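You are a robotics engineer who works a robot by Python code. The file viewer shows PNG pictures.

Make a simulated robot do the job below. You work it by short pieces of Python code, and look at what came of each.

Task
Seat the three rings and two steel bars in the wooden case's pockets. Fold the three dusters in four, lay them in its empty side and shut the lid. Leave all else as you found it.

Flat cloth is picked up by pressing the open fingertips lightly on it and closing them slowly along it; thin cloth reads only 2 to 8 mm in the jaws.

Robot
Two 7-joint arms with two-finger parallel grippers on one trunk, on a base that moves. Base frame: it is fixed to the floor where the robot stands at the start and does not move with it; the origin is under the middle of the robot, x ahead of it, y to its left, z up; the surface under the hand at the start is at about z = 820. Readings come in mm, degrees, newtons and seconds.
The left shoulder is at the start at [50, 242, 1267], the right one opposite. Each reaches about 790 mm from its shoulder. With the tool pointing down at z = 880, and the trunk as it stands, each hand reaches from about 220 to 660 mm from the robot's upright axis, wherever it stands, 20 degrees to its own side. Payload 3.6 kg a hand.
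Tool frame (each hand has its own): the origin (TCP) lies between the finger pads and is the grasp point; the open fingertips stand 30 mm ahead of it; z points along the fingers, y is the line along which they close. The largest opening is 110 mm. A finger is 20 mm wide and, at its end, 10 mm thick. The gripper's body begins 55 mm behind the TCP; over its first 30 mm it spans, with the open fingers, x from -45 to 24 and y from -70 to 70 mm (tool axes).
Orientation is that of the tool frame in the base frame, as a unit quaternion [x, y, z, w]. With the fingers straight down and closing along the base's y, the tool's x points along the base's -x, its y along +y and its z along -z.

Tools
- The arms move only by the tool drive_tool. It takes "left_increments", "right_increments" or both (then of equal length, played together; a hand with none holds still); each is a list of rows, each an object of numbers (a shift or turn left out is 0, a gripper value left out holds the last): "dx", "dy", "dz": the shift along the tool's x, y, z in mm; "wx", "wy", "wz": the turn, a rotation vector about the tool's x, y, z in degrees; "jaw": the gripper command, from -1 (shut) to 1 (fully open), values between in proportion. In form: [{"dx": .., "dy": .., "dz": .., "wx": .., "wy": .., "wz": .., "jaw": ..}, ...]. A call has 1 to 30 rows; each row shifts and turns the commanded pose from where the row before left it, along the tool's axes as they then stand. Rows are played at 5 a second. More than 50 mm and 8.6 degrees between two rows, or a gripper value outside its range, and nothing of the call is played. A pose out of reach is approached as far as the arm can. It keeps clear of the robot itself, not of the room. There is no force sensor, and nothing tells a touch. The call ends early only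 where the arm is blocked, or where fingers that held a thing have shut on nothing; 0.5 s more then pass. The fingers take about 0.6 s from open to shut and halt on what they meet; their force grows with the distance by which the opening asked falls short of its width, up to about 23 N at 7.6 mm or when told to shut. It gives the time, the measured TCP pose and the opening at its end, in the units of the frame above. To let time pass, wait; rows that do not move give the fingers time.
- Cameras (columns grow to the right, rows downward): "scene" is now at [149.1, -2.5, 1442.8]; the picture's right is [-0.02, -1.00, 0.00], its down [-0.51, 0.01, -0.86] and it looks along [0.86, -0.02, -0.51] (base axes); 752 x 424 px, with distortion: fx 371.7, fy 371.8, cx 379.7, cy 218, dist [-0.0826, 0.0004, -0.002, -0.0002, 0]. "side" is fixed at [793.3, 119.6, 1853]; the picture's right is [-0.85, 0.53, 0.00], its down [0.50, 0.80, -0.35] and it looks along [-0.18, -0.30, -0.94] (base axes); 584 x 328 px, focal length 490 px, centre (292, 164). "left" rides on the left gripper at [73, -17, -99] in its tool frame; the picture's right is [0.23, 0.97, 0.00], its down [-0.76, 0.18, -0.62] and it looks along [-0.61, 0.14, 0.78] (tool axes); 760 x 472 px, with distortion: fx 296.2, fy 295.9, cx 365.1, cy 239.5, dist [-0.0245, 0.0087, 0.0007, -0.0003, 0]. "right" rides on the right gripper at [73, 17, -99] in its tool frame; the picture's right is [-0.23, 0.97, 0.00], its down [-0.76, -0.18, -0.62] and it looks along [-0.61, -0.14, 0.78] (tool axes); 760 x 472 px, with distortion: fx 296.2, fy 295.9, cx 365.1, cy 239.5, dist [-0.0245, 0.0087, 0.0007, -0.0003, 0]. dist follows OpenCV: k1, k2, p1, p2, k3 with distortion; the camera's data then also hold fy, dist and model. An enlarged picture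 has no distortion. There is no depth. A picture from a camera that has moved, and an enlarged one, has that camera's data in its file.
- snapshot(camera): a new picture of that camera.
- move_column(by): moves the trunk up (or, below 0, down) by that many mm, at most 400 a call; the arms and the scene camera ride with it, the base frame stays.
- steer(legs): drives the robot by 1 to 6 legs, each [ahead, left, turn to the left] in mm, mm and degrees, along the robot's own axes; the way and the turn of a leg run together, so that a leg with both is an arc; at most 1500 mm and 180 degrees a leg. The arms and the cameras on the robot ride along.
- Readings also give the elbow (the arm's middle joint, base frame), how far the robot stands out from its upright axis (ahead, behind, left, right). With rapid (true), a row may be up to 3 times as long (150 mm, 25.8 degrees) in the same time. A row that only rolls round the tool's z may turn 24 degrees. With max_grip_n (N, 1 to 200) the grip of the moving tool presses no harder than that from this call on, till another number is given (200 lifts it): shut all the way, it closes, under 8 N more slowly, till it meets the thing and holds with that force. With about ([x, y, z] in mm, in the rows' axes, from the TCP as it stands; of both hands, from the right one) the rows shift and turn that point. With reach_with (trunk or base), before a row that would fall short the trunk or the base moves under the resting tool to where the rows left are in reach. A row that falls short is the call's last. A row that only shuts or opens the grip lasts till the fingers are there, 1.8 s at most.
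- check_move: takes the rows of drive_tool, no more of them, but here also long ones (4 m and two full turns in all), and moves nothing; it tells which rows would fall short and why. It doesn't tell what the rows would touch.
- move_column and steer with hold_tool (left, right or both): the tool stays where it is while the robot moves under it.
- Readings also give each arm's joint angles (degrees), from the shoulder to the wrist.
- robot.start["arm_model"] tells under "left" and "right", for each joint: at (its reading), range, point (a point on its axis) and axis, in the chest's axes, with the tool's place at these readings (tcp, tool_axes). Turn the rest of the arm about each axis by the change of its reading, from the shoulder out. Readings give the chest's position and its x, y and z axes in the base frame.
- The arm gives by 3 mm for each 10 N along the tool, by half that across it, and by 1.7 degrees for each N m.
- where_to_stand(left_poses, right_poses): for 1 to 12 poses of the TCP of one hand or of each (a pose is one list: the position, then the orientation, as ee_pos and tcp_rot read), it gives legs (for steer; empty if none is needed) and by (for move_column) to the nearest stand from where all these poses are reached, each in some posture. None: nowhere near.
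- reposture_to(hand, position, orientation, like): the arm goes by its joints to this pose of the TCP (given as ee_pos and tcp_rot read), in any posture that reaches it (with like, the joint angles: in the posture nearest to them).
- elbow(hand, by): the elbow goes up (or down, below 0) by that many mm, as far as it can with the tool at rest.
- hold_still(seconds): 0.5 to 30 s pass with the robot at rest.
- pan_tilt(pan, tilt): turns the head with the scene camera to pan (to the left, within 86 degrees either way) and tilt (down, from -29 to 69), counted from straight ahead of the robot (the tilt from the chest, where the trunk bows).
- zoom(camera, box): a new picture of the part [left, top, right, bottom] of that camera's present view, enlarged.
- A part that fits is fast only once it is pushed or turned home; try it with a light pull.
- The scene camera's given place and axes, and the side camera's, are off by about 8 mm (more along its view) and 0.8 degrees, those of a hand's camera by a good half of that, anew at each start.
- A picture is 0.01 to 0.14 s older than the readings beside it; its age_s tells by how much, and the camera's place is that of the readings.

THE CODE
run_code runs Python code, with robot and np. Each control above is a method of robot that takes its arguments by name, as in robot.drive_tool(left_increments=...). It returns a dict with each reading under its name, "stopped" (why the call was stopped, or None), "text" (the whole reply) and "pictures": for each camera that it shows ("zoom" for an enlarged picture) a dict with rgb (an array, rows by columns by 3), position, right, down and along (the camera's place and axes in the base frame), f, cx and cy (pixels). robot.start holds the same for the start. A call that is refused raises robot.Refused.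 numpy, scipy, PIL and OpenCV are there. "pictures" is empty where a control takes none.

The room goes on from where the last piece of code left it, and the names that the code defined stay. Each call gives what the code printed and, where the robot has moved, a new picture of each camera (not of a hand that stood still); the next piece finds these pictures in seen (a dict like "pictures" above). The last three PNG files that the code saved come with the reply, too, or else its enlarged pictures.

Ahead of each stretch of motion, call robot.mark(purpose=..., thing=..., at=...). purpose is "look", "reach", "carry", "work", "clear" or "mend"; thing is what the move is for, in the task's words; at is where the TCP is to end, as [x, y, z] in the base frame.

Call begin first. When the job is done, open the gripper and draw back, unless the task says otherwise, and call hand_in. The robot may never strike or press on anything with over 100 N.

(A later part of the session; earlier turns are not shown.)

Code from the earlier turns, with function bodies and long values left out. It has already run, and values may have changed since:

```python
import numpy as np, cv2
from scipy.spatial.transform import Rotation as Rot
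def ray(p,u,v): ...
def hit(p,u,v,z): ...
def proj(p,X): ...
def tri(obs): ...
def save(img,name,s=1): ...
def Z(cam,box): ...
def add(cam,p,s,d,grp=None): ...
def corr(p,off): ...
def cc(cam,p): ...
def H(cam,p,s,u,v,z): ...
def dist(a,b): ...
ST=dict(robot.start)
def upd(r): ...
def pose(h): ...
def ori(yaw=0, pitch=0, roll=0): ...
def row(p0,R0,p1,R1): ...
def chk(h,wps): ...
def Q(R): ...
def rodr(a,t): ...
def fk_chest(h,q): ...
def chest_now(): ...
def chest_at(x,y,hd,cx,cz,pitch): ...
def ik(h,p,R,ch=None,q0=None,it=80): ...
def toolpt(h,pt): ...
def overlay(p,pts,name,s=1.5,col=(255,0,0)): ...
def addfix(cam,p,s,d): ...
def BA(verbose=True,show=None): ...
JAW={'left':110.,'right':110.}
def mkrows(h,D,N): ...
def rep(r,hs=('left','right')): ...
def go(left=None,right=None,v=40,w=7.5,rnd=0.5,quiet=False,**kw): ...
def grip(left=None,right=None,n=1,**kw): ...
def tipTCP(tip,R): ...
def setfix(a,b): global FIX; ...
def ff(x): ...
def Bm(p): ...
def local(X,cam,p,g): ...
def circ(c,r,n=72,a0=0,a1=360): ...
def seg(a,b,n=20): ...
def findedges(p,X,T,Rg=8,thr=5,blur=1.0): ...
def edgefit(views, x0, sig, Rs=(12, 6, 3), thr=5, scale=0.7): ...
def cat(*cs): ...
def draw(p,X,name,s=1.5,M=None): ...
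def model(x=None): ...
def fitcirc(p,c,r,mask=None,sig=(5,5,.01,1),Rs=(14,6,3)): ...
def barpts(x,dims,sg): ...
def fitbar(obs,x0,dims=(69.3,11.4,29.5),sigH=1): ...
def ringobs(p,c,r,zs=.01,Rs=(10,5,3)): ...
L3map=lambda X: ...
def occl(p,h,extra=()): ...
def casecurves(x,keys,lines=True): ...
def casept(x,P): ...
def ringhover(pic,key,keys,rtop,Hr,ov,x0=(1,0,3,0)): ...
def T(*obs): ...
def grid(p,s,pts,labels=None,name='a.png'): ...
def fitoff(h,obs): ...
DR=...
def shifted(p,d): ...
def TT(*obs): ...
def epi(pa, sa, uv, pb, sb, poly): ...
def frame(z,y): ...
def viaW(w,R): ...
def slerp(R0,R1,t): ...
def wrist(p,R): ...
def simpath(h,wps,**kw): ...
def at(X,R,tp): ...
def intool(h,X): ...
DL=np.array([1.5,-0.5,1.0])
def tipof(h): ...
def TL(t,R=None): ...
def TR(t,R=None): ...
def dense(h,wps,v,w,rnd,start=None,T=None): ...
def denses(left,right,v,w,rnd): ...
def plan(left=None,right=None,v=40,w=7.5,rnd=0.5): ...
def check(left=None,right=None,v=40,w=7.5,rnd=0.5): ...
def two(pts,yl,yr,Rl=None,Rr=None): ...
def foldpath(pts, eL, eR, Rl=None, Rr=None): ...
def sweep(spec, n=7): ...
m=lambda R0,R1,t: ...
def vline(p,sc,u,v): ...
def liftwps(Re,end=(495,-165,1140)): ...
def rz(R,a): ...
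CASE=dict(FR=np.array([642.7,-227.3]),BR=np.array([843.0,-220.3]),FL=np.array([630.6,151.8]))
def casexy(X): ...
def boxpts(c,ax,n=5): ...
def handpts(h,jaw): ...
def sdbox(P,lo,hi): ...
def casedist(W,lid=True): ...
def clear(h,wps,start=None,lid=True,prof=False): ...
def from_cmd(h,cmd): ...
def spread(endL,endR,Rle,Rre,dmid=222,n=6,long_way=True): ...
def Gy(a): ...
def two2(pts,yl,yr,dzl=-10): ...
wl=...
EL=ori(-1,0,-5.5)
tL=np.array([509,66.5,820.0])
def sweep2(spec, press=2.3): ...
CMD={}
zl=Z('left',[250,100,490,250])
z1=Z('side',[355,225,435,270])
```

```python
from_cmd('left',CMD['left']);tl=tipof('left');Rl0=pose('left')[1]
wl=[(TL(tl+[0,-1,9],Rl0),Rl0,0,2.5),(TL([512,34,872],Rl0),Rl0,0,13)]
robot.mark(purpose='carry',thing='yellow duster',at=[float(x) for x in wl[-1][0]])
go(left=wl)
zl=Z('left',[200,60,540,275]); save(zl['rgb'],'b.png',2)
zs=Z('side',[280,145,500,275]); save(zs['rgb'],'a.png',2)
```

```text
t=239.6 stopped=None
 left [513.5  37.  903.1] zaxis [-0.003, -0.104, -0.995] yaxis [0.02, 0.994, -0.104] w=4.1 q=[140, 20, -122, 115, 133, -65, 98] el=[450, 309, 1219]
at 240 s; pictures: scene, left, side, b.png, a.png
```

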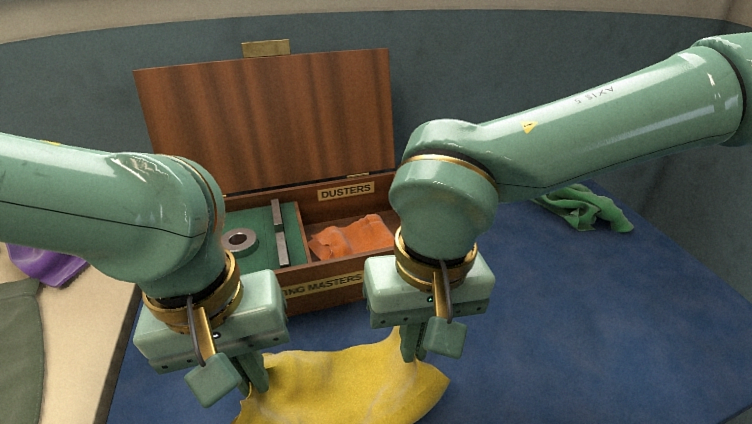

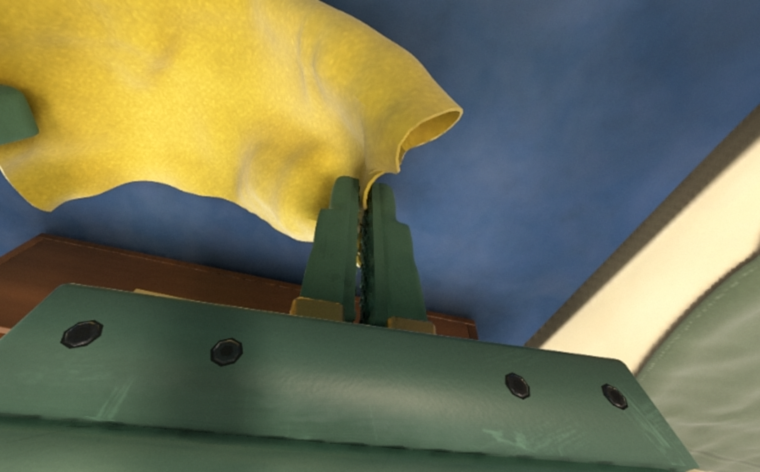

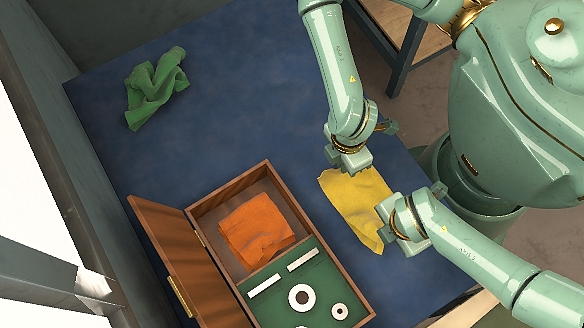

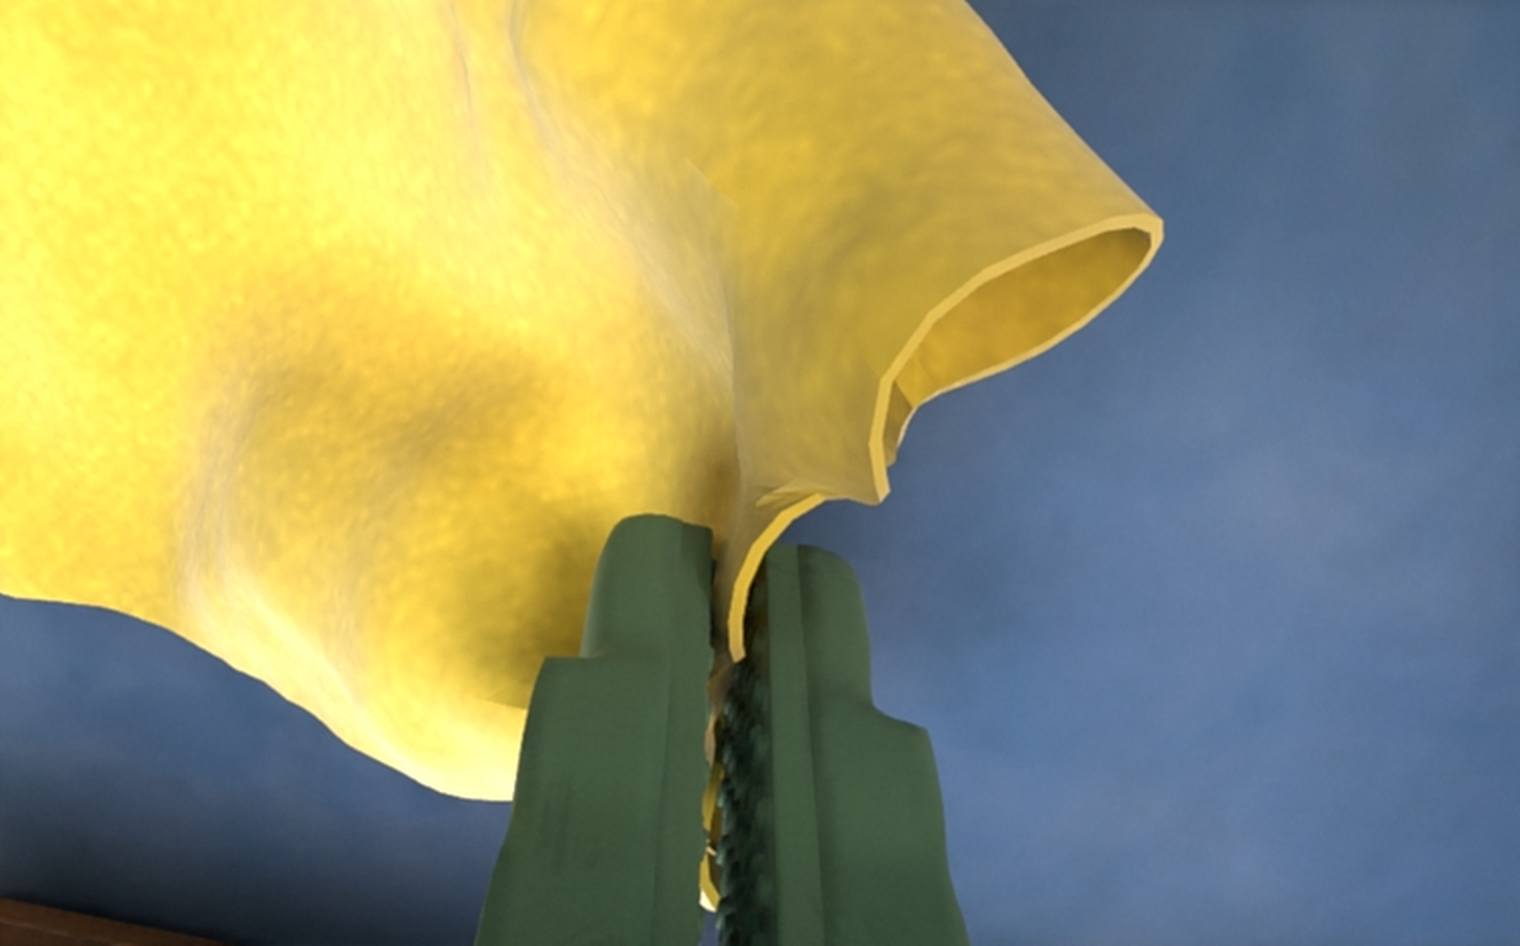

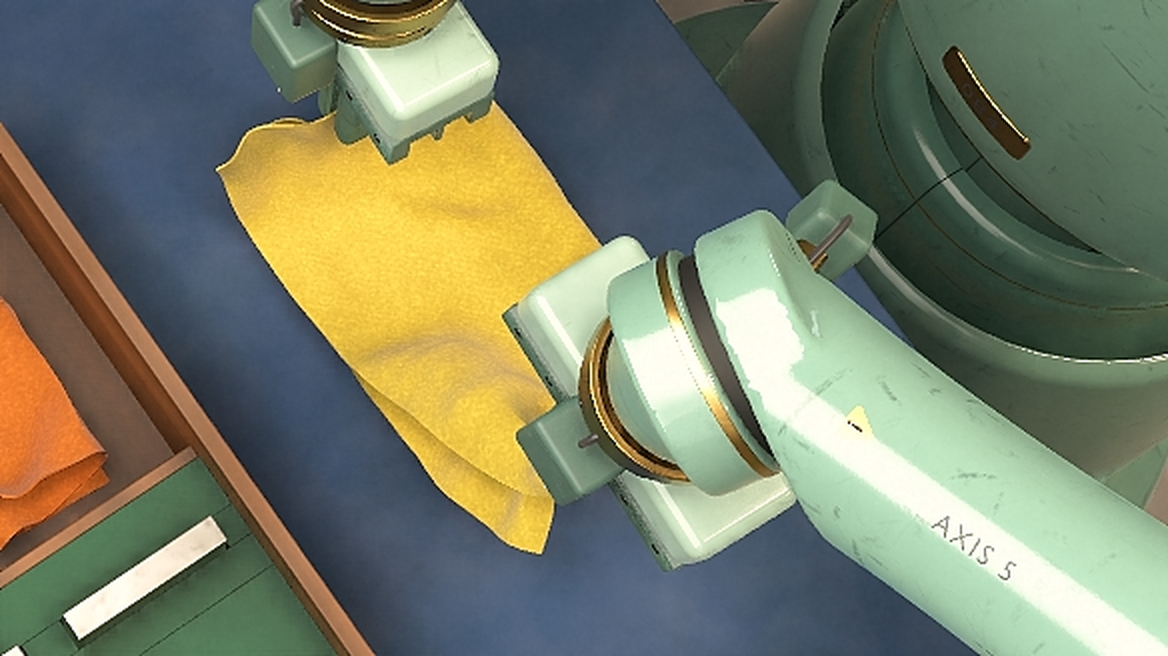

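```python
def cw(x,y,z):
    ex=CASE['BR']-CASE['FR'];ex/=np.linalg.norm(ex);ey=np.array([-ex[1],ex[0]]);return np.r_[CASE['FR']+x*ex+y*ey,z]
def gap(wl,wr):
    D=denses(wl,wr,40,7.5,.5);m=[]
    from scipy.spatial import cKDTree
    for s in np.linspace(0,1,30):
        W=[]
        for h in('left','right'):
            if h in D:
                P,Qs,J,_=D[h];i=int(s*(len(P)-1));p,R,j=P[i],Rot.from_quat(Qs[i]),J[i]
            else: p,R=pose(h);j=JAW[h]
            W.append(p-(DL if h=='left' else DR)+R.apply(np.concatenate(list(handpts(h,j).values()))))
        m.append(cKDTree(W[0]).query(W[1])[0].min())
    print('hand gap',round(min(m),1));return min(m)
CL=ori(1,10,-9);CR=ori(-2,10,10)
Rl0=pose('left')[1];Rr0=pose('right')[1]
Lp=[([560,15,975],slerp(Rl0,CL,.4),30),([690,-50,1005],CL,35),(cw(104,135,958),CL,28),(cw(106,131,885),CL,18),(cw(106,131,853),CL,10),(cw(106,131,853),CL,10)]
Rp=[([558,-150,985],slerp(Rr0,CR,.4),30),([688,-185,1030],CR,35),(cw(101,30,1040),CR,28),(cw(101,28,1020),CR,18),(cw(101,28,1000),CR,10),(cw(101,29,950),CR,13)]
wl=[(TL(t,R),R,0,v) for t,R,v in Lp];wr=[(TR(t,R),R,0,v) for t,R,v in Rp]
simpath('left',wl);simpath('right',wr);clear('left',wl);clear('right',wr);gap(wl,wr);check(left=wl,right=wr)
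CR2=ori(-2,10,-12)
simpath('right',wr+[(TR(cw(103,135,868),CR2),CR2)])
print(cw(106,131,853),cw(101,29,950))
```

```text
left end q [ 112.6  -17.2 -118.    25.   144.2  -83.5   65.2] elbow end [ 473.1  110.1 1084.5] min z 1084.0 min x 432.0 max err 0.1
right end q [ -63.8  145.    89.5   73.5 -111.2   95.6 -168.6] elbow end [ 432.6 -410.3 1112.6] min z 1113.0 min x 388.0 max err 100.3
left clearance [case, table] {'cam': [48.1, 132.5], 'body': [22.7, 102.2], 'wrist': [89.7, 168.9], 'fingers': [25.1, 29.2]}
right clearance [case, table] {'cam': [145.0, 167.5], 'body': [98.0, 129.8], 'wrist': [131.9, 195.6], 'fingers': [43.2, 48.0]}
hand gap 37.7
25 rows: right hand would fall short: row 10, 11, 12, 13 (row 10: joint 2 at its end (1 is at the shoulder); short by 20.0 mm and 1.0 degrees; another posture of the arm reaches the last pose; with reach_with the robot looks for a place from which the rows are in reach)
right end q [ -64.   145.   145.    87.6 -162.   162.  -170. ] elbow end [ 421.1 -420.1 1134.3] min z 1114.0 min x 388.0 max err 400.7
[744.1 -92.7 853. ] [ 742.6 -194.8  950. ]
at 240 s; pictures: scene, side
```

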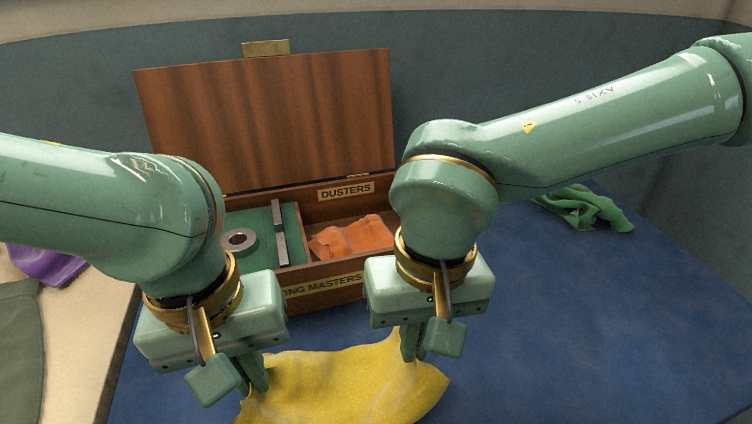

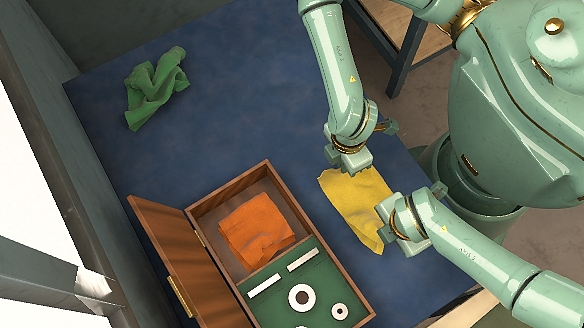

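```python
def tryik(h,tip,R,q0=None):
    q,e,er,el=ik(h,(TL if h=='left' else TR)(tip,R),R,None,q0,it=200);return q.round().astype(int).tolist(),round(e,1),round(er,1),el.round().tolist()
q0=[-60,140,80,80,-110,90,-150]
for yaw,pi,ro in [(0,8,10),(0,12,10),(0,12,15),(-8,12,15),(0,16,15),(0,20,12),(5,20,15),(-10,20,15)]:
    R=ori(yaw,pi,ro);print('R',yaw,pi,ro,tryik('right',cw(101,54,853),R,q0),tryik('right',[688,-185,1000],R,q0)[:3])
q0=[112,-10,-118,40,144,-83,65]
for yaw,pi,ro in [(0,10,-10),(-8,10,-15),(-8,12,-20),(-10,15,-20),(-10,12,-28),(-10,15,-30)]:
    R=ori(yaw,pi,ro);print('L',yaw,pi,ro,tryik('left',cw(106,60,868),R,q0),tryik('left',cw(106,155,950),R,q0)[:3])
print(chest_now())
print({k:v for k,v in ST.items() if 'stand' in k or 'out' in k or 'base' in k or 'column' in k})
```

```text
R 0 8 10 ([-64, 145, 74, 78, -99, 74, -160], 45.3, 7.3, [433.0, -411.0, 1104.0]) ([-57, 145, 90, 80, -110, 106, -169], 11.6, 1.9)
R 0 12 10 ([-64, 145, 74, 80, -101, 72, -157], 37.2, 5.7, [433.0, -411.0, 1104.0]) ([-57, 145, 90, 83, -111, 103, -166], 2.9, 0.5)
R 0 12 15 ([-64, 145, 72, 78, -94, 68, -160], 29.1, 4.6, [433.0, -411.0, 1103.0]) ([-54, 144, 85, 83, -101, 96, -166], 0.0, 0.0)
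R -8 12 15 ([-64, 145, 73, 80, -98, 68, -149], 27.8, 4.2, [433.0, -411.0, 1103.0]) ([-54, 143, 85, 85, -104, 95, -156], 0.0, 0.0)
R 0 16 15 ([-64, 145, 72, 81, -97, 65, -157], 20.6, 3.1, [433.0, -411.0, 1103.0]) ([-55, 141, 86, 87, -103, 92, -162], 0.0, 0.0)
R 0 20 12 ([-64, 145, 72, 84, -105, 64, -150], 17.4, 2.4, [433.0, -411.0, 1103.0]) ([-53, 141, 85, 92, -108, 90, -158], 0.0, 0.0)
R 5 20 15 ([-64, 145, 71, 82, -96, 61, -161], 12.4, 1.8, [433.0, -412.0, 1103.0]) ([-55, 139, 86, 90, -104, 88, -165], 0.0, 0.0)
R -10 20 15 ([-64, 145, 72, 86, -108, 63, -138], 14.2, 1.9, [433.0, -411.0, 1103.0]) ([-54, 140, 85, 94, -110, 89, -146], 0.0, 0.0)
L 0 10 -10 ([105, -21, -77, 20, 102, -88, 72], 34.0, 7.3, [464.0, 89.0, 1068.0]) ([123, -11, -114, 32, 150, -92, 68], 0.0, 0.0)
L -8 10 -15 ([107, -21, -90, 19, 121, -83, 56], 17.2, 4.3, [463.0, 88.0, 1069.0]) ([122, -7, -109, 34, 150, -90, 57], 0.0, 0.0)
L -8 12 -20 ([106, -21, -90, 17, 124, -80, 51], 9.2, 2.3, [463.0, 88.0, 1066.0]) ([122, -1, -108, 44, 147, -81, 55], 0.0, 0.0)
L -10 15 -20 ([106, -21, -90, 17, 123, -79, 48], 4.8, 1.2, [463.0, 88.0, 1066.0]) ([123, 1, -108, 49, 144, -77, 54], 0.0, 0.0)
L -10 12 -28 ([105, -20, -89, 13, 133, -79, 40], 5.8, 1.5, [465.0, 92.0, 1060.0]) ([119, 3, -104, 46, 149, -78, 48], 0.0, 0.0)
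L -10 15 -30 ([106, -19, -102, 15, 146, -74, 36], 0.0, 0.0, [468.0, 97.0, 1060.0]) ([119, 7, -103, 52, 146, -72, 47], 0.0, 0.0)
(array([ 160.3,   -3.6, 1069. ]), array([[ 1. ,  0. ,  0.3],
       [-0. ,  1. , -0. ],
       [-0.3,  0. ,  1. ]]))
{'stands out': [510.0, 310.0, 390.0, 460.0], "left joints allow a turn about the tool's z of": [330.0, -110.0], "right joints allow a turn about the tool's z of": [300.0, -50.0]}
at 240 s; pictures: none, as the robot has not moved
```

```python
cp,cR=chest_now()
def fkw(h,q):
    t,T,pts,axs=fk_chest(h,np.array(q,float));return cp+cR@t,Rot.from_matrix(cR@T),(cp[None]+np.array(pts)@cR.T),np.array(axs)@cR.T
q=np.array(ST['right_joint angles']);print(q)
t,R,pts,axs=fkw('right',q);print(t,pose('right')[0]);print(pts.round());print(axs.round(2))
for q2 in(80,85,90,95,100):
    qq=q.copy();qq[1]=q2;a=fkw('right',qq)[3];print(q2,np.degrees(np.arccos(abs(a[0]@a[2]))).round(1),(a[0]@a[2]).round(2))
```

```text
[ -45.2  146.6   61.3  121.2  -95.1   76.6 -122.1]
[ 501.5 -136.3  896.1] [ 501.9 -136.3  895.2]
[[ 173. -178. 1064.]
 [ 170. -246. 1064.]
 [ 237. -300. 1102.]
 [ 412. -405. 1185.]
 [ 460. -325. 1158.]
 [ 501. -148. 1086.]
 [ 501. -145. 1031.]]
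[[-0.  -1.  -0. ]
 [-0.5  0.   0.9]
 [ 0.7 -0.6  0.4]
 [-0.2  0.4  0.9]
 [ 0.2  0.9 -0.4]
 [-0.7  0.5 -0.5]
 [ 0.   0.1 -1. ]]
80 10.0 0.98
85 5.0 1.0
90 0.0 1.0
95 5.0 1.0
100 10.0 0.98
at 240 s; pictures: none, as the robot has not moved
```

```python
from scipy.optimize import least_squares
def sing(x,z,R,q1=-30):
    def f(v):
        q=np.r_[q1,90,v[:5]];t,Rr,_,_=fkw('right',q)
        return np.r_[t-TR([x,v[5],z],R),200*(R.inv()*Rr).as_rotvec()]
    s=least_squares(f,[45,125,-80,60,-100,-280]);return np.r_[q1,90,s.x[:5]].round(1),round(s.x[5],1),round(s.cost,2)
for x,z,R in [(465,925,ori(-10,20,25)),(450,925,ori(-10,22,28)),(450,915,ori(-15,25,25)),(440,920,ori(-15,25,25)),(465,925,ori(-10,30,30))]:
    q,y,c=sing(x,z,R);print(x,z,q,y,c,'elbow',fkw('right',q)[2][3].round())
    Rl=ori(-10,8,-12)
    wl_=[(TL([x+4,y+140,z],Rl),Rl,0,30)];wr_=[(TR([x,y,z],R),R,0,30)]
    simpath('right',wr_);simpath('left',wl_);check(left=wl_,right=wr_)
```

```text
465 925 [ -30.    90.    57.8  145.8 -108.    77.5 -141. ] -267.0 0.0 elbow [ 188. -559. 1070.]
right end q [ -36.8   91.1   64.4  142.  -105.1   77.6 -143.8] elbow end [ 192.7 -558.2 1073.6] min z 1074.0 min x 193.0 max err 13.8
left end q [ 142.9   -1.5 -109.3  104.   133.3  -61.7  103.1] elbow end [ 440.   192.5 1243.9] min z 1219.0 min x 440.0 max err 0.0
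8 rows: right hand would fall short: row 6, 7 (row 6: joint 4 at its end (1 is at the shoulder); short by 7.0 mm and 1.0 degrees; the last pose is in reach with the trunk moved by 50.0 mm; with reach_with the robot looks for a place from which the rows are in reach)
450 925 [ -30.    90.    57.   151.5 -110.1   72.5 -133.7] -239.6 0.0 elbow [ 188. -559. 1070.]
right end q [ -37.7   92.4   64.4  142.  -102.    72.7 -141.6] elbow end [ 198.5 -557.6 1077.2] min z 1077.0 min x 198.0 max err 35.1
left end q [ 145.1    2.7 -109.8  111.7  131.2  -59.5  105.5] elbow end [ 435.4  215.7 1254.4] min z 1219.0 min x 435.0 max err 0.0
8 rows: right hand would fall short: row 5, 6, 7 (row 5: joint 4 at its end (1 is at the shoulder); short by 9.0 mm and 2.0 degrees; the last pose is in reach with the trunk moved by 100.0 mm; with reach_with the robot looks for a place from which the rows are in reach)
450 915 [ -30.    90.    55.   155.7 -122.    75.9 -124.2] -249.0 0.0 elbow [ 188. -559. 1069.]
right end q [ -37.9   92.7   63.3  142.  -109.5   74.9 -135.3] elbow end [ 199.9 -557.5 1077.5] min z 1078.0 min x 200.0 max err 50.5
left end q [ 143.9    0.6 -110.3  110.3  129.7  -58.5  106.3] elbow end [ 438.4  204.4 1248.7] min z 1219.0 min x 438.0 max err 0.0
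8 rows: right hand would fall short: row 5, 6, 7 (row 5: joint 4 at its end (1 is at the shoulder); short by 18.0 mm and 4.0 degrees; the last pose is in reach with the trunk moved by 150.0 mm; with reach_with the robot looks for a place from which the rows are in reach)
440 920 [ -30.    90.    57.3  157.7 -121.3   77.4 -122.7] -243.5 0.0 elbow [ 188. -559. 1070.]
right end q [ -35.7   93.    63.2  142.  -107.5   76.5 -135.3] elbow end [ 200.7 -557.3 1080.1] min z 1080.0 min x 201.0 max err 57.9
left end q [ 145.4    1.4 -109.7  112.7  130.   -58.2  107.5] elbow end [ 433.7  208.8 1255.7] min z 1219.0 min x 434.0 max err 0.0
8 rows: right hand would fall short: row 5, 6, 7 (row 5: joint 4 at its end (1 is at the shoulder); short by 23.0 mm and 5.0 degrees; the last pose is in reach with the trunk moved by 150.0 mm; with reach_with the robot looks for a place from which the rows are in reach)
465 925 [ -30.    90.    52.9  154.1 -119.7   65.  -128.3] -229.5 0.0 elbow [ 188. -559. 1068.]
right end q [ -40.6   92.3   64.   142.  -106.6   64.  -140.1] elbow end [ 198.6 -557.7 1074.6] min z 1075.0 min x 199.0 max err 46.3
left end q [ 144.     4.9 -110.6  111.   131.3  -60.4  103. ] elbow end [ 439.7  227.7 1249.6] min z 1219.0 min x 440.0 max err 0.0
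8 rows: right hand would fall short: row 5, 6, 7 (row 5: joint 4 at its end (1 is at the shoulder); short by 14.0 mm and 4.0 degrees; the last pose is in reach with the trunk moved by 150.0 mm; with reach_with the robot looks for a place from which the rows are in reach)
at 240 s; pictures: scene, side
```

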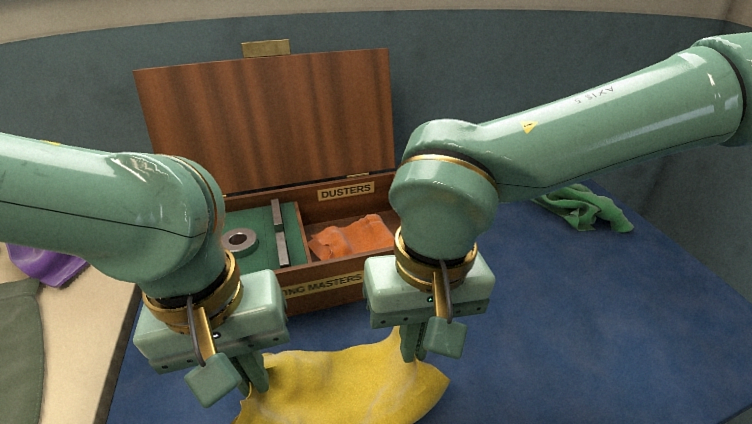

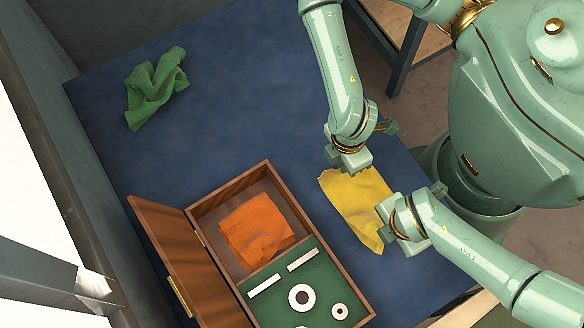

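```python
def simq(h,wps,q0=None,start=None):
    P,Qs,J,tot=dense(h,wps,40,7.5,.5,start=start);q=q0;out=[]
    for i in np.linspace(0,len(P)-1,40).astype(int):
        q,e,er,el=ik(h,P[i],Rot.from_quat(Qs[i]),None,q,it=15);out.append(np.r_[q,e,el])
    return np.array(out)
for x,z,R in [(480,925,ori(-8,14,20)),(485,925,ori(-8,15,25)),(475,925,ori(-8,10,20)),(490,925,ori(-8,16,22))]:
    q,y,c=sing(x,z,R);print(x,z,q,y)
    o=simq('right',[(TR([x,y,z],R),R,0,30)]);print('  ',o[-1].round(1))
    qf=o[-1][:7].copy();qf[0]+=165;qf[2]-=165;qf[1]=180-qf[1]
    CR=ori(-8,10,10);CR2=ori(-8,10,-12)
    wr_=[(TR(t,CR),CR,0) for t in([570,-230,995],[688,-200,1030],cw(101,30,1040),cw(101,29,950))]+[(TR(cw(103,135,868),CR2),CR2)]
    o2=simq('right',wr_,qf,(TR([x,y,z],R),R));print('  ',o2[[10,20,30,39]].round().astype(int).tolist(),o2[3:,7].max().round(1),o2[:,6].min())
```

```text
480 925 [ -30.    90.    58.8  133.9 -104.9   89.6 -158.4] -323.7
   [ -32.1   90.    61.   133.9 -104.9   89.6 -158.4    0.   187.7 -558.6
 1070.5]
   [[136, 60, -101, 119, -103, 96, -146, 0, 322, -506, 1150], [133, 31, -103, 74, -100, 101, -164, 0, 419, -389, 1189], [127, 19, -115, 65, -94, 87, -159, 0, 455, -334, 1161], [120, -6, -123, 46, -99, 96, -156, 0, 475, -202, 1124]] 1.0 -170.0
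485 925 [ -30.    90.    57.   134.2 -100.5   82.4 -156.9] -305.4
   [ -36.    90.    63.   134.2 -100.5   82.4 -156.9    0.   187.9 -558.6
 1069.6]
   [[135, 58, -100, 117, -104, 97, -146, 0, 328, -502, 1150], [133, 30, -102, 72, -101, 102, -166, 0, 423, -384, 1188], [127, 19, -115, 65, -94, 87, -159, 0, 456, -332, 1161], [120, -6, -123, 46, -99, 96, -156, 0, 475, -202, 1124]] 0.9 -170.0
475 925 [ -30.    90.    59.   130.6 -103.    94.1 -162.7] -335.4
   [ -31.7   90.    60.7  130.6 -103.    94.1 -162.7    0.   187.7 -558.6
 1070.6]
   [[136, 61, -101, 119, -103, 97, -147, 0, 316, -510, 1146], [134, 32, -103, 76, -100, 101, -163, 0, 416, -394, 1189], [127, 20, -114, 65, -94, 87, -159, 0, 454, -335, 1162], [120, -6, -123, 46, -99, 96, -156, 0, 475, -202, 1124]] 0.9 -170.0
490 925 [ -30.    90.    57.7  133.3 -103.7   85.2 -158.2] -320.0
   [ -33.9   90.    61.6  133.3 -103.7   85.2 -158.2    0.   187.8 -558.6
 1069.9]
   [[135, 59, -101, 118, -104, 96, -146, 0, 326, -504, 1151], [133, 30, -103, 73, -100, 102, -165, 0, 421, -386, 1189], [127, 19, -115, 65, -94, 87, -159, 0, 456, -332, 1161], [120, -6, -123, 46, -99, 96, -156, 0, 475, -202, 1124]] 0.9 -170.0
at 240 s; pictures: none, as the robot has not moved
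```

```python
RS=ori(-10,15,25);q,y,c=sing(484,925,RS);print(q,y)
RLs=ori(-8,8,-12)
Rl0=pose('left')[1];Rr0=pose('right')[1]
wl=[(TL([507,5,915],slerp(Rl0,RLs,.2)),slerp(Rl0,RLs,.2),0,22),(TL([490,y+138,925],RLs),RLs,0,28)]
wr=[(TR([503,-148,912],slerp(Rr0,RS,.15)),slerp(Rr0,RS,.15),0,22),(TR([484,y,925],RS),RS,0,28)]
print(simq('right',wr)[-1].round(1));simpath('left',wl)
if check(left=wl,right=wr) and gap(wl,wr)>20 and clear('left',wl)>15:
    robot.mark(purpose='carry',thing='yellow duster',at=[float(x) for x in wr[-1][0]])
    go(left=wl,right=wr)
    print(ST['right_joint angles'])
```

```text
[ -30.    90.    57.2  135.4 -101.7   82.1 -153.3] -302.6
[ -36.6   90.    63.8  135.4 -101.7   82.1 -153.3    0.   187.8 -558.6
 1069.7]
left end q [ 140.9   -8.1 -109.6   92.6  136.9  -64.4  101.1] elbow end [ 440.1  157.4 1231.2] min z 1219.0 min x 440.0 max err 0.0
11 rows: every row is in reach
hand gap 63.7
left clearance [case, table] {'cam': [209.7, 170.1], 'body': [87.7, 130.5], 'wrist': [140.5, 196.6], 'fingers': [110.6, 50.7]}
t=242.1 stopped=None
 left [ 488.6 -158.4  954.9] zaxis [0.11, -0.227, -0.968] yaxis [0.166, 0.964, -0.208] w=4.1 q=[141, -8, -110, 93, 137, -64, 101] el=[440, 158, 1231]
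 right [ 469.6 -310.6  946.9] zaxis [0.305, 0.375, -0.876] yaxis [0.047, 0.912, 0.407] w=2.6 q=[-26, 90, 54, 136, -102, 83, -154] el=[187, -559, 1067]
[-26.2, 89.7, 54.1, 135.8, -101.9, 82.7, -153.5]
at 242 s; pictures: scene, right, left, side
```

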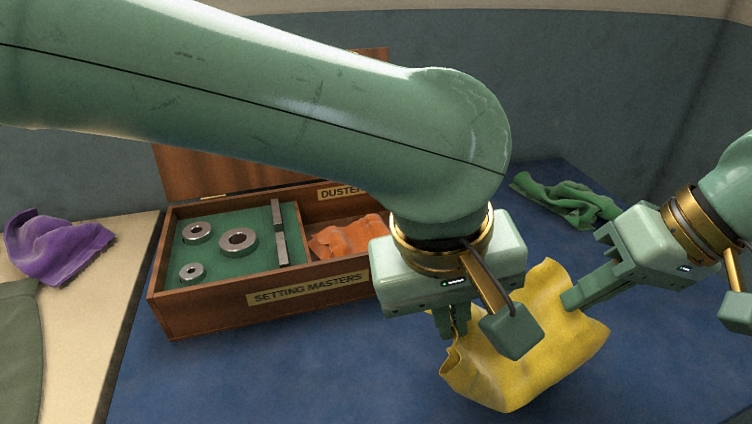

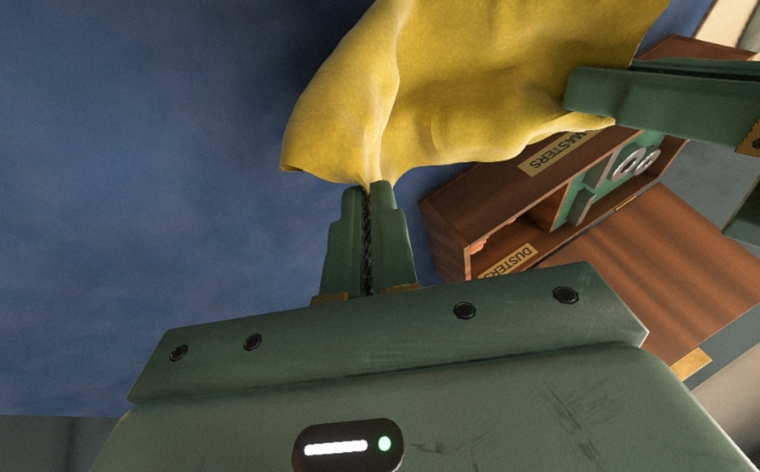

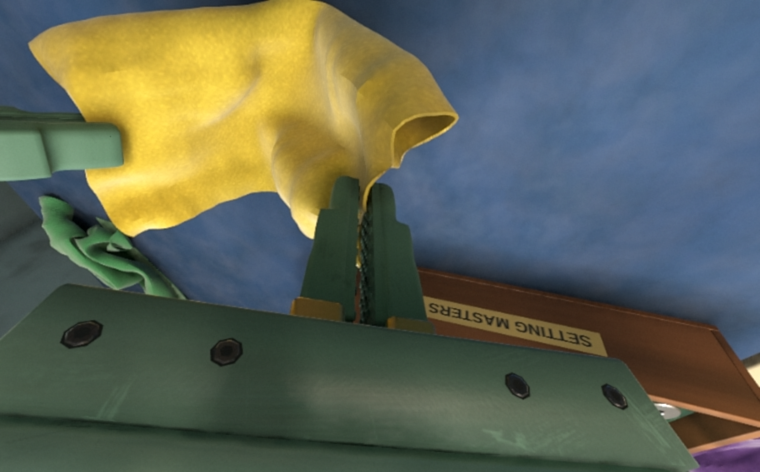

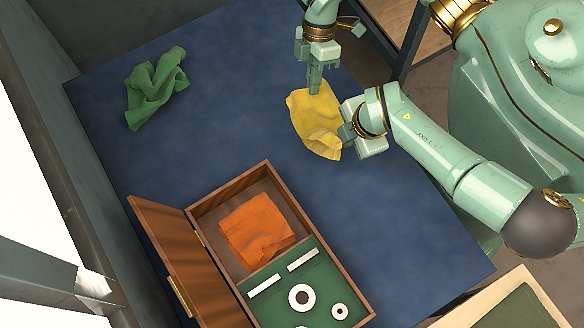

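```python
q=np.array(ST['right_joint angles']);like=q+[140,0,-140,0,0,0,0]
print(max(np.linalg.norm(fkw('right',q+(like-q)*s)[0]-fkw('right',q)[0]) for s in np.linspace(0,1,20)))
robot.mark(purpose='carry',thing='yellow duster (shoulder posture that reaches into the case)',at=[float(x) for x in ST['right_ee_pos']])
r=upd(robot.reposture_to(hand='right',position=[float(x) for x in ST['right_ee_pos']],orientation=[float(x) for x in ST['right_tcp_rot']],like=[float(x) for x in like]))
rep(r)
```

```text
2.3618014236747493
t=246.5 stopped=None
 left [ 488.7 -158.   954.8] zaxis [0.11, -0.227, -0.968] yaxis [0.166, 0.964, -0.208] w=4.1 q=[141, -8, -110, 93, 137, -64, 101] el=[440, 159, 1231]
 right [ 469.2 -310.9  947.2] zaxis [0.303, 0.373, -0.877] yaxis [0.05, 0.913, 0.405] w=2.6 q=[-26, 90, 54, 136, -102, 83, -154] el=[187, -559, 1067]
at 247 s; pictures: scene, side
```

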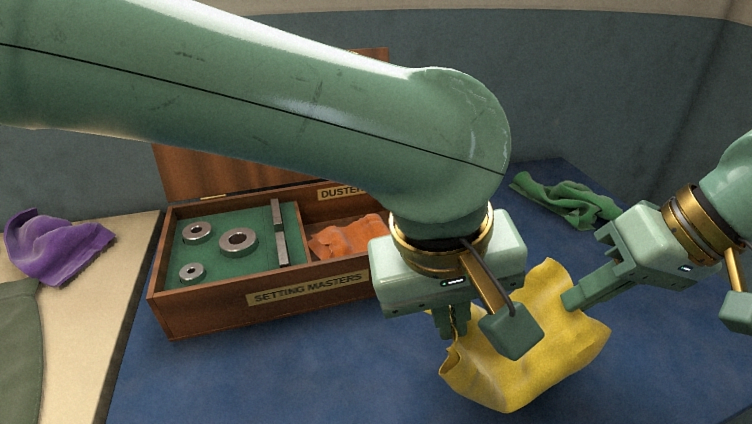

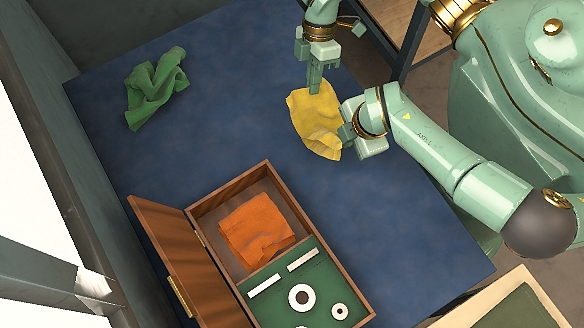

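```python
print(r['text']);print(like)
```

```text
clock: 246.5
left_ee_pos: [488.7, -158.0, 954.8]
left_tcp_rot: [0.077, 0.989, -0.11, 0.064]
left_gripper_width: 4.1
left_joint angles: [141.2, -7.8, -109.5, 92.9, 136.8, -64.3, 101.2]
left_elbow: [440.0, 159.2, 1231.1]
right_ee_pos: [469.2, -310.9, 947.2]
right_tcp_rot: [0.056, 0.967, 0.201, 0.145]
right_gripper_width: 2.6
right_joint angles: [-26.1, 89.7, 54.0, 135.8, -101.9, 83.0, -153.5]
right_elbow: [187.0, -558.8, 1067.1]
trunk travel left (down, up): [-181.0, 582.0]
robot x, y, heading: [63.0, 0.4, -2.0]
stands out: [470.0, 310.0, 300.0, 620.0]
chest position: [160.6, -3.9, 1067.6]
chest axes: [[0.961, -0.0339, -0.2746], [0.0353, 0.9994, 0.0002], [0.2744, -0.0099, 0.9616]]
head pan, tilt: [-14.0, 37.0]
[ 113.8   89.7  -85.9  135.8 -101.9   82.7 -153.5]
at 247 s; pictures: none, as the robot has not moved
```

```python
q=np.array(ST['right_joint angles']);p,R=pose('right')
for d,q1 in [([18,12,12],110),([18,12,12],70),([12,8,8],100)]:
    pt=p+d;q0=q+[q1+26,-3,-(q1+26),0,0,0,0]
    qt,e,er,el=ik('right',pt,R,None,q0,it=200)
    P=np.array([fkw('right',q+(qt-q)*s)[0] for s in np.linspace(0,1,11)])
    print(d,qt.round(1),round(e,2),(P-P[0]).round()[::2].tolist())
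print(robot.reposture_to.__doc__)
```

```text
[18, 12, 12] [ 110.9   85.   -81.1  132.9 -102.5   84.5 -151.2] 0.0 [[0.0, 0.0, 0.0], [3.0, -2.0, 1.0], [6.0, 1.0, 3.0], [11.0, 7.0, 5.0], [15.0, 12.0, 8.0], [19.0, 12.0, 12.0]]
[18, 12, 12] [  72.8   82.7  -40.7  132.9 -106.9   90.7 -152.6] 0.0 [[0.0, 0.0, 0.0], [2.0, -6.0, 2.0], [5.0, -6.0, 3.0], [9.0, -2.0, 5.0], [14.0, 5.0, 8.0], [19.0, 12.0, 12.0]]
[12, 8, 8] [ 100.8   86.6  -71.3  133.9 -102.8   84.6 -152. ] 0.0 [[0.0, 0.0, 0.0], [2.0, -1.0, 1.0], [4.0, 0.0, 2.0], [7.0, 4.0, 3.0], [10.0, 7.0, 5.0], [13.0, 8.0, 8.0]]
None
at 247 s; pictures: none, as the robot has not moved
```

```python
pt=p+[18,12,12];qt=ik('right',pt,R,None,q+[136,-3,-136,0,0,0,0],it=200)[0]
robot.mark(purpose='carry',thing='yellow duster (shoulder posture that reaches into the case)',at=[float(x) for x in pt])
try:
    r=upd(robot.reposture_to(hand='right',position=[float(x) for x in pt],orientation=[float(x) for x in ST['right_tcp_rot']],like=[float(x) for x in qt]))
    rep(r);print(r['text'][:200])
except robot.Refused as e: print('refused',e)
```

```text
refused it found no way there; nothing moved
at 247 s; pictures: scene, side
```

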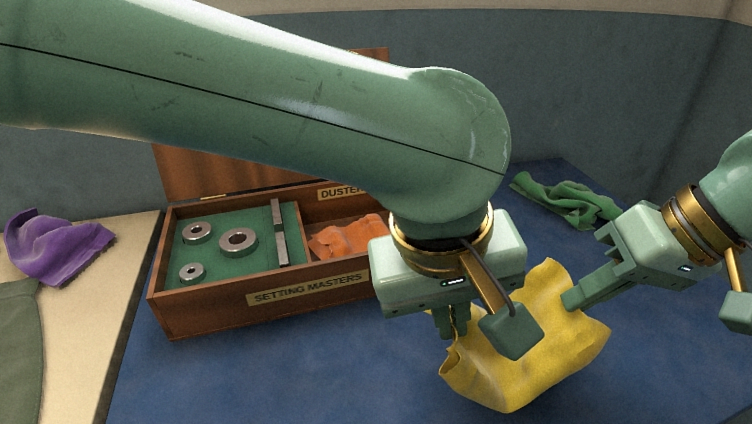

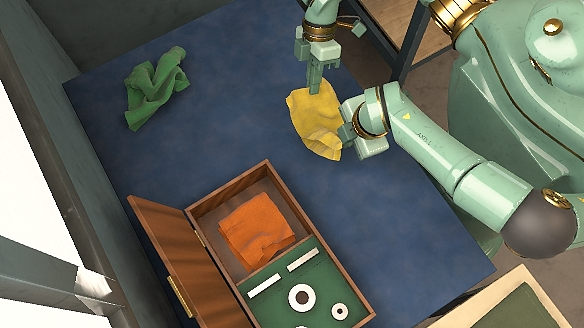

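```python
def swivel(h,q,p,R,dz):
    z0=fkw(h,q)[2][3][2];qs=np.array(q,float)
    for s in np.linspace(0,1,13)[1:]:
        def f(v):
            t,Rr,pts,_=fkw(h,v);return np.r_[t-p,200*(R.inv()*Rr).as_rotvec(),pts[3][2]-z0-dz*s,0.02*(v-qs)]
        qs=least_squares(f,qs).x
    return qs
CR=ori(-8,10,10);CR2=ori(-8,10,-12)
for dz in(-40,-70):
    qs=swivel('right',q,p,R,dz);print(dz,qs.round(),fkw('right',qs)[2][3].round())
    wr_=[(TR(t,CR),CR,0) for t in([570,-230,995],[688,-200,1030],cw(101,30,1040),cw(101,29,950))]+[(TR(cw(103,135,868),CR2),CR2)]
    o2=simq('right',wr_,qs);print(o2[[3,6,10,15,20,25,30,39]].round().astype(int),o2[3:,7].max().round(1))
```

```text
-40 [  28.   82.    3.  136. -109.   93. -156.] [ 197. -556. 1029.]
[[  45   80  -12  135 -112   98 -155    0  215 -554 1024]
 [  72   65  -31  129 -127  120 -158    0  295 -528 1003]
 [  94   52  -49  118 -138  135 -162    0  373 -484 1038]
 [ 105   40  -59   98 -142  136 -169    0  420 -435 1074]
 [ 122   30  -83   72 -121  116 -170    0  438 -387 1146]
 [ 132   23 -112   62  -90   93 -168    0  439 -355 1183]
 [ 127   19 -115   65  -94   87 -159    0  456 -332 1161]
 [ 120   -6 -123   46  -99   96 -156    0  475 -203 1124]] 1.0
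-70 [  30.   76.    4.  136. -115.  102. -159.] [ 206. -550.  999.]
[[  42   76   -7  135 -116  104 -158    0  222 -550 1003]
 [  72   65  -30  129 -128  121 -159    0  296 -526 1000]
 [  94   51  -48  118 -139  136 -163    0  374 -483 1036]
 [ 105   40  -58   98 -143  137 -170    0  421 -435 1072]
 [ 122   30  -83   72 -121  116 -170    0  438 -387 1146]
 [ 132   23 -112   62  -90   93 -168    0  439 -355 1183]
 [ 127   19 -115   65  -94   87 -159    0  456 -332 1161]
 [ 120   -6 -123   46  -99   96 -156    0  475 -203 1124]] 1.0
at 247 s; pictures: none, as the robot has not moved
```

```python
robot.mark(purpose='carry',thing='yellow duster (shoulder posture that reaches into the case)',at=[float(x) for x in p])
r=upd(robot.elbow(hand='right',by=-50));rep(r);print(r['text'][:150])
```

```text
t=248.6 stopped=None
 left [ 488.7 -158.   954.8] zaxis [0.11, -0.227, -0.968] yaxis [0.166, 0.964, -0.208] w=4.1 q=[141, -8, -110, 93, 137, -64, 101] el=[440, 159, 1231]
 right [ 469.1 -311.   947.2] zaxis [0.303, 0.373, -0.877] yaxis [0.05, 0.913, 0.405] w=2.6 q=[-22, 90, 50, 136, -102, 83, -154] el=[187, -559, 1067]
clock: 248.6
left_ee_pos: [488.7, -158.0, 954.8]
left_tcp_rot: [0.077, 0.989, -0.11, 0.064]
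left_gripper_width: 4.1
left_joint angles: [141.2, -7.8, -
at 249 s; pictures: scene, side
```

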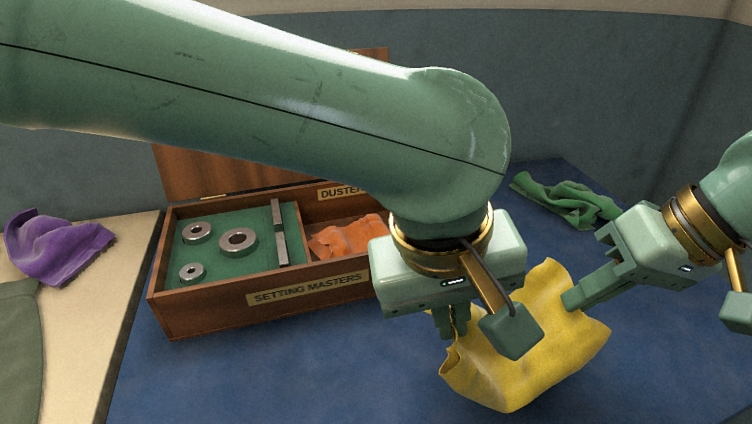

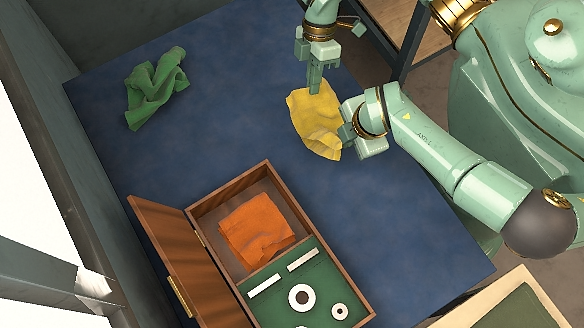

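```python
CR=ori(-12,10,10);CR2=ori(-12,10,-12);tr=tipof('right');p,R=pose('right')
tail=[(TR(t,CR),CR,0) for t in([688,-200,1030],cw(101,30,1040),cw(101,29,950))]+[(TR(cw(103,135,868),CR2),CR2)]
for det in [[[0,-30,-15],[70,-30,-25]],[[0,-40,-30],[70,-40,-40]],[[0,-25,-40],[60,-10,-45]],[[0,-60,0],[90,-50,-30]],[[-10,-40,-20],[20,-40,-45],[100,-10,-30]]]:
    wr_=[(TR(tr+d,R),R,0) for d in det]+tail
    o2=simq('right',wr_);print(det,o2[[2,4,6,9,14,39]][:,:4].round().astype(int).tolist(),o2[3:,7].max().round(1))
    check(right=wr_)
```

```text
[[0, -30, -15], [70, -30, -25]] [[-22, 89, 50, 135], [-23, 87, 49, 133], [-25, 92, 46, 127], [-29, 104, 46, 119], [-31, 125, 52, 108], [-64, 145, 137, 83]] 367.8
18 rows: right hand would fall short: row 17 (row 17: the arm would meet the other arm; short by 16.0 mm and 3.0 degrees; the last pose is in reach with the trunk moved by -100.0 mm; with reach_with the robot looks for a place from which the rows are in reach)
[[0, -40, -30], [70, -40, -40]] [[-22, 89, 50, 135], [-23, 85, 49, 133], [-25, 88, 46, 128], [-29, 101, 44, 119], [-31, 122, 49, 109], [-63, 145, 100, 89]] 310.5
19 rows: right hand would fall short: row 18 (row 18: the arm would meet the other arm; short by 17.0 mm and 3.0 degrees; the last pose is in reach with the trunk moved by -100.0 mm; with reach_with the robot looks for a place from which the rows are in reach)
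[[0, -25, -40], [60, -10, -45]] [[-22, 89, 49, 136], [-24, 87, 48, 134], [-26, 91, 44, 131], [-30, 105, 44, 123], [-31, 125, 51, 110], [-64, 145, 131, 81]] 361.0
19 rows: right hand would fall short: row 18 (row 18: the arm would meet the other arm; short by 18.0 mm and 3.0 degrees; the last pose is in reach with the trunk moved by -100.0 mm; with reach_with the robot looks for a place from which the rows are in reach)
[[0, -60, 0], [90, -50, -30]] [[-22, 89, 50, 135], [-21, 85, 51, 132], [-22, 85, 50, 126], [-27, 98, 45, 117], [-31, 119, 49, 108], [-64, 145, 131, 81]] 364.4
20 rows: right hand would fall short: row 19 (row 19: the arm would meet the other arm; short by 18.0 mm and 3.0 degrees; the last pose is in reach with the trunk moved by -100.0 mm; with reach_with the robot looks for a place from which the rows are in reach)
[[-10, -40, -20], [20, -40, -45], [100, -10, -30]] [[-22, 89, 50, 135], [-23, 84, 50, 134], [-25, 85, 46, 130], [-28, 100, 43, 122], [-32, 121, 48, 110], [-57, 145, 79, 80]] 335.9
20 rows: right hand would fall short: row 19 (row 19: the arm would meet the other arm; short by 18.0 mm and 3.0 degrees; the last pose is in reach with the trunk moved by -100.0 mm; with reach_with the robot looks for a place from which the rows are in reach)
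at 249 s; pictures: scene, side
```

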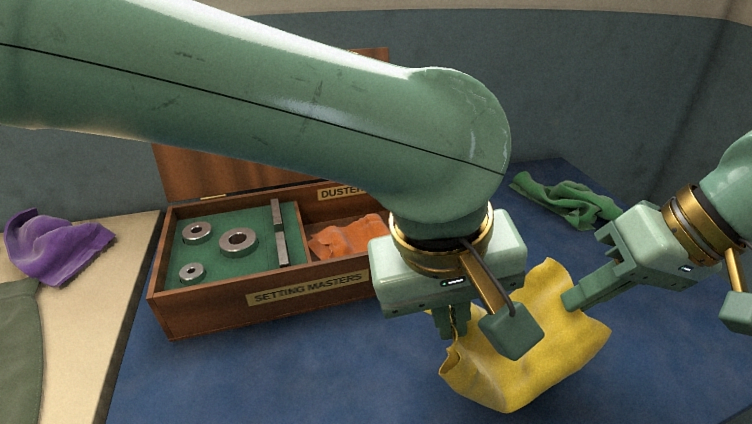

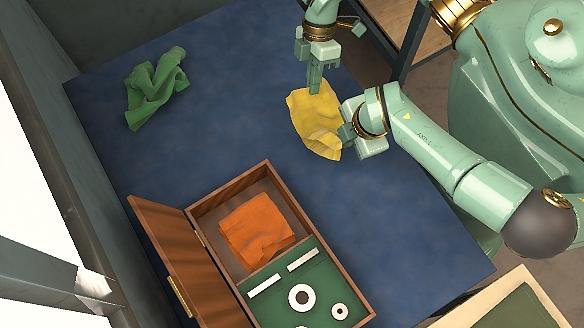

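```python
CL=ori(1,10,-9);CR=ori(-10,10,10);CR2=ori(-10,10,-12)
Rl0=pose('left')[1];Rr0=pose('right')[1]
Lp=[([565,-135,985],slerp(Rl0,CL,.5),28),([690,-85,1005],CL,35),(cw(104,135,958),CL,28),(cw(106,131,885),CL,18),(cw(106,131,853),CL,10),(cw(106,131,853),CL,10)]
Rp=[([562,-275,992],slerp(Rr0,CR,.5),28),([688,-218,1030],CR,35),(cw(101,30,1040),CR,28),(cw(101,28,1020),CR,18),(cw(101,28,1000),CR,10),(cw(101,29,950),CR,13)]
wl=[(TL(t,R),R,0,v) for t,R,v in Lp];wr=[(TR(t,R),R,0,v) for t,R,v in Rp]
simpath('left',wl);simpath('right',wr);clear('left',wl);clear('right',wr);gap(wl,wr);check(left=wl,right=wr)
up=(TL(cw(90,200,1000),CL),CL,24)
check(left=wl+[up,(TL([600,80,1020],CL),CL)],right=wr+[wr[-1],(TR(cw(103,135,868),CR2),CR2)])
```

```text
left end q [ 112.7  -16.9 -116.9   25.4  143.2  -83.7   65.6] elbow end [ 473.9  111.2 1083.9] min z 1084.0 min x 440.0 max err 0.0
right end q [ -64.   145.    99.3   69.7 -122.3  104.1 -158.3] elbow end [ 431.9 -410.9 1114.7] min z 1068.0 min x 187.0 max err 192.2
left clearance [case, table] {'cam': [48.1, 132.5], 'body': [22.7, 102.2], 'wrist': [89.7, 168.9], 'fingers': [25.1, 29.2]}
right clearance [case, table] {'cam': [145.1, 185.9], 'body': [101.1, 149.7], 'wrist': [135.7, 215.7], 'fingers': [43.6, 97.6]}
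hand gap 32.5
24 rows: every row is in reach
33 rows: every row is in reach
at 249 s; pictures: scene, side
```

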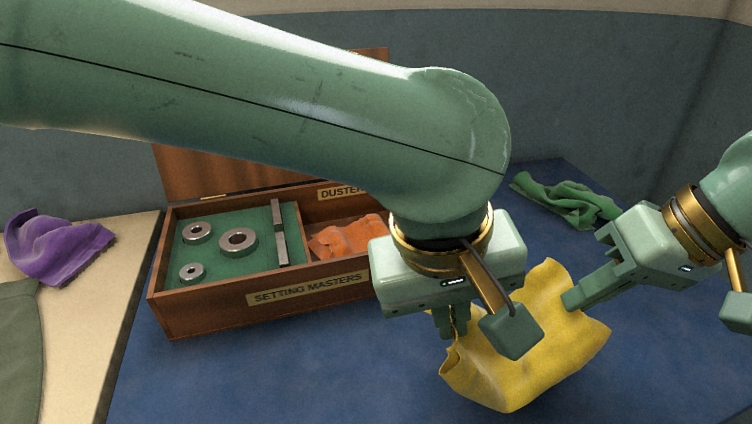

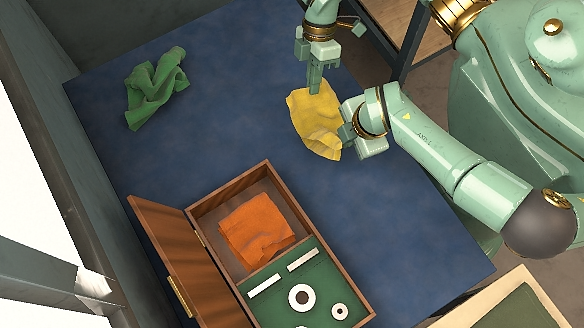

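```python
robot.mark(purpose='carry',thing='yellow duster',at=[float(x) for x in wl[3][0]])
go(left=wl[:4],right=wr[:4])
print(casexy(tipof('left')),casexy(tipof('right')))
za=Z('scene',[270,130,500,280]); save(za['rgb'],'a.png',2)
```

```text
STOPPED clock: 254.6
left_ee_pos: [740.9, -88.4, 915.8]
left_tcp_rot: [-0.001, 0.994, -0.074, 0.086]
left_gripper_width: 4.1
left_joint angles: [116.1, -15.5, -106.6, 26.9, 137.7, -91.5, 70.4]
left_elbow: [477.9, 116.8, 1092.9]
right_ee_pos: [706.7, -208.0, 1058.3]
right_tcp_rot: [0.078, 0.985, 0.101, 0.116]
right_gripper_width: 2.6
right_joint angles: [-52.1, 147.8, 89.8, 72.2, -111.1, 107.0, -165.1]
right_elbow: [430.0, -397.0, 1154.1]
left joints allow a turn about the tool's z of: [240.0, -100.0]
right joints allow a turn about the tool's z of: [0.0, 0.0]
trunk travel left (down, up): [-171.0, 592.0]
robot x, y, heading: [63.0, 0.4, -2.0]
stands out: [720.0, 310.0, 310.0, 450.0]
chest position: [165.0, -3.9, 1057.8]
chest axes: [[0.9575, -0.0338, -0.2866], [0.0353, 0.9994, 0.0001], [0.2864, -0.0103, 0.9581]]
head pan, tilt: [-14.0, 37.0]
stopped in row 17 (right hand): the arm was blocked; the commanded pose is now the measured one
t=254.6 stopped=stopped in row 17 (right hand): the arm was blocked; the commanded pose is now the measured one
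 left [740.9 -88.4 915.8] zaxis [0.171, -0.147, -0.974] yaxis [0.011, 0.989, -0.147] w=4.1 q=[116, -16, -107, 27, 138, -92, 70] el=[478, 117, 1093]
 right [ 706.7 -208.  1058.3] zaxis [0.244, 0.181, -0.953] yaxis [0.13, 0.967, 0.217] w=2.6 q=[-52, 148, 90, 72, -111, 107, -165] el=[430, -397, 1154]
[[106.5 131.4 885.6]] [[  76.4   18.5 1033.6]]
at 255 s; pictures: scene, right, left, side, a.png
```

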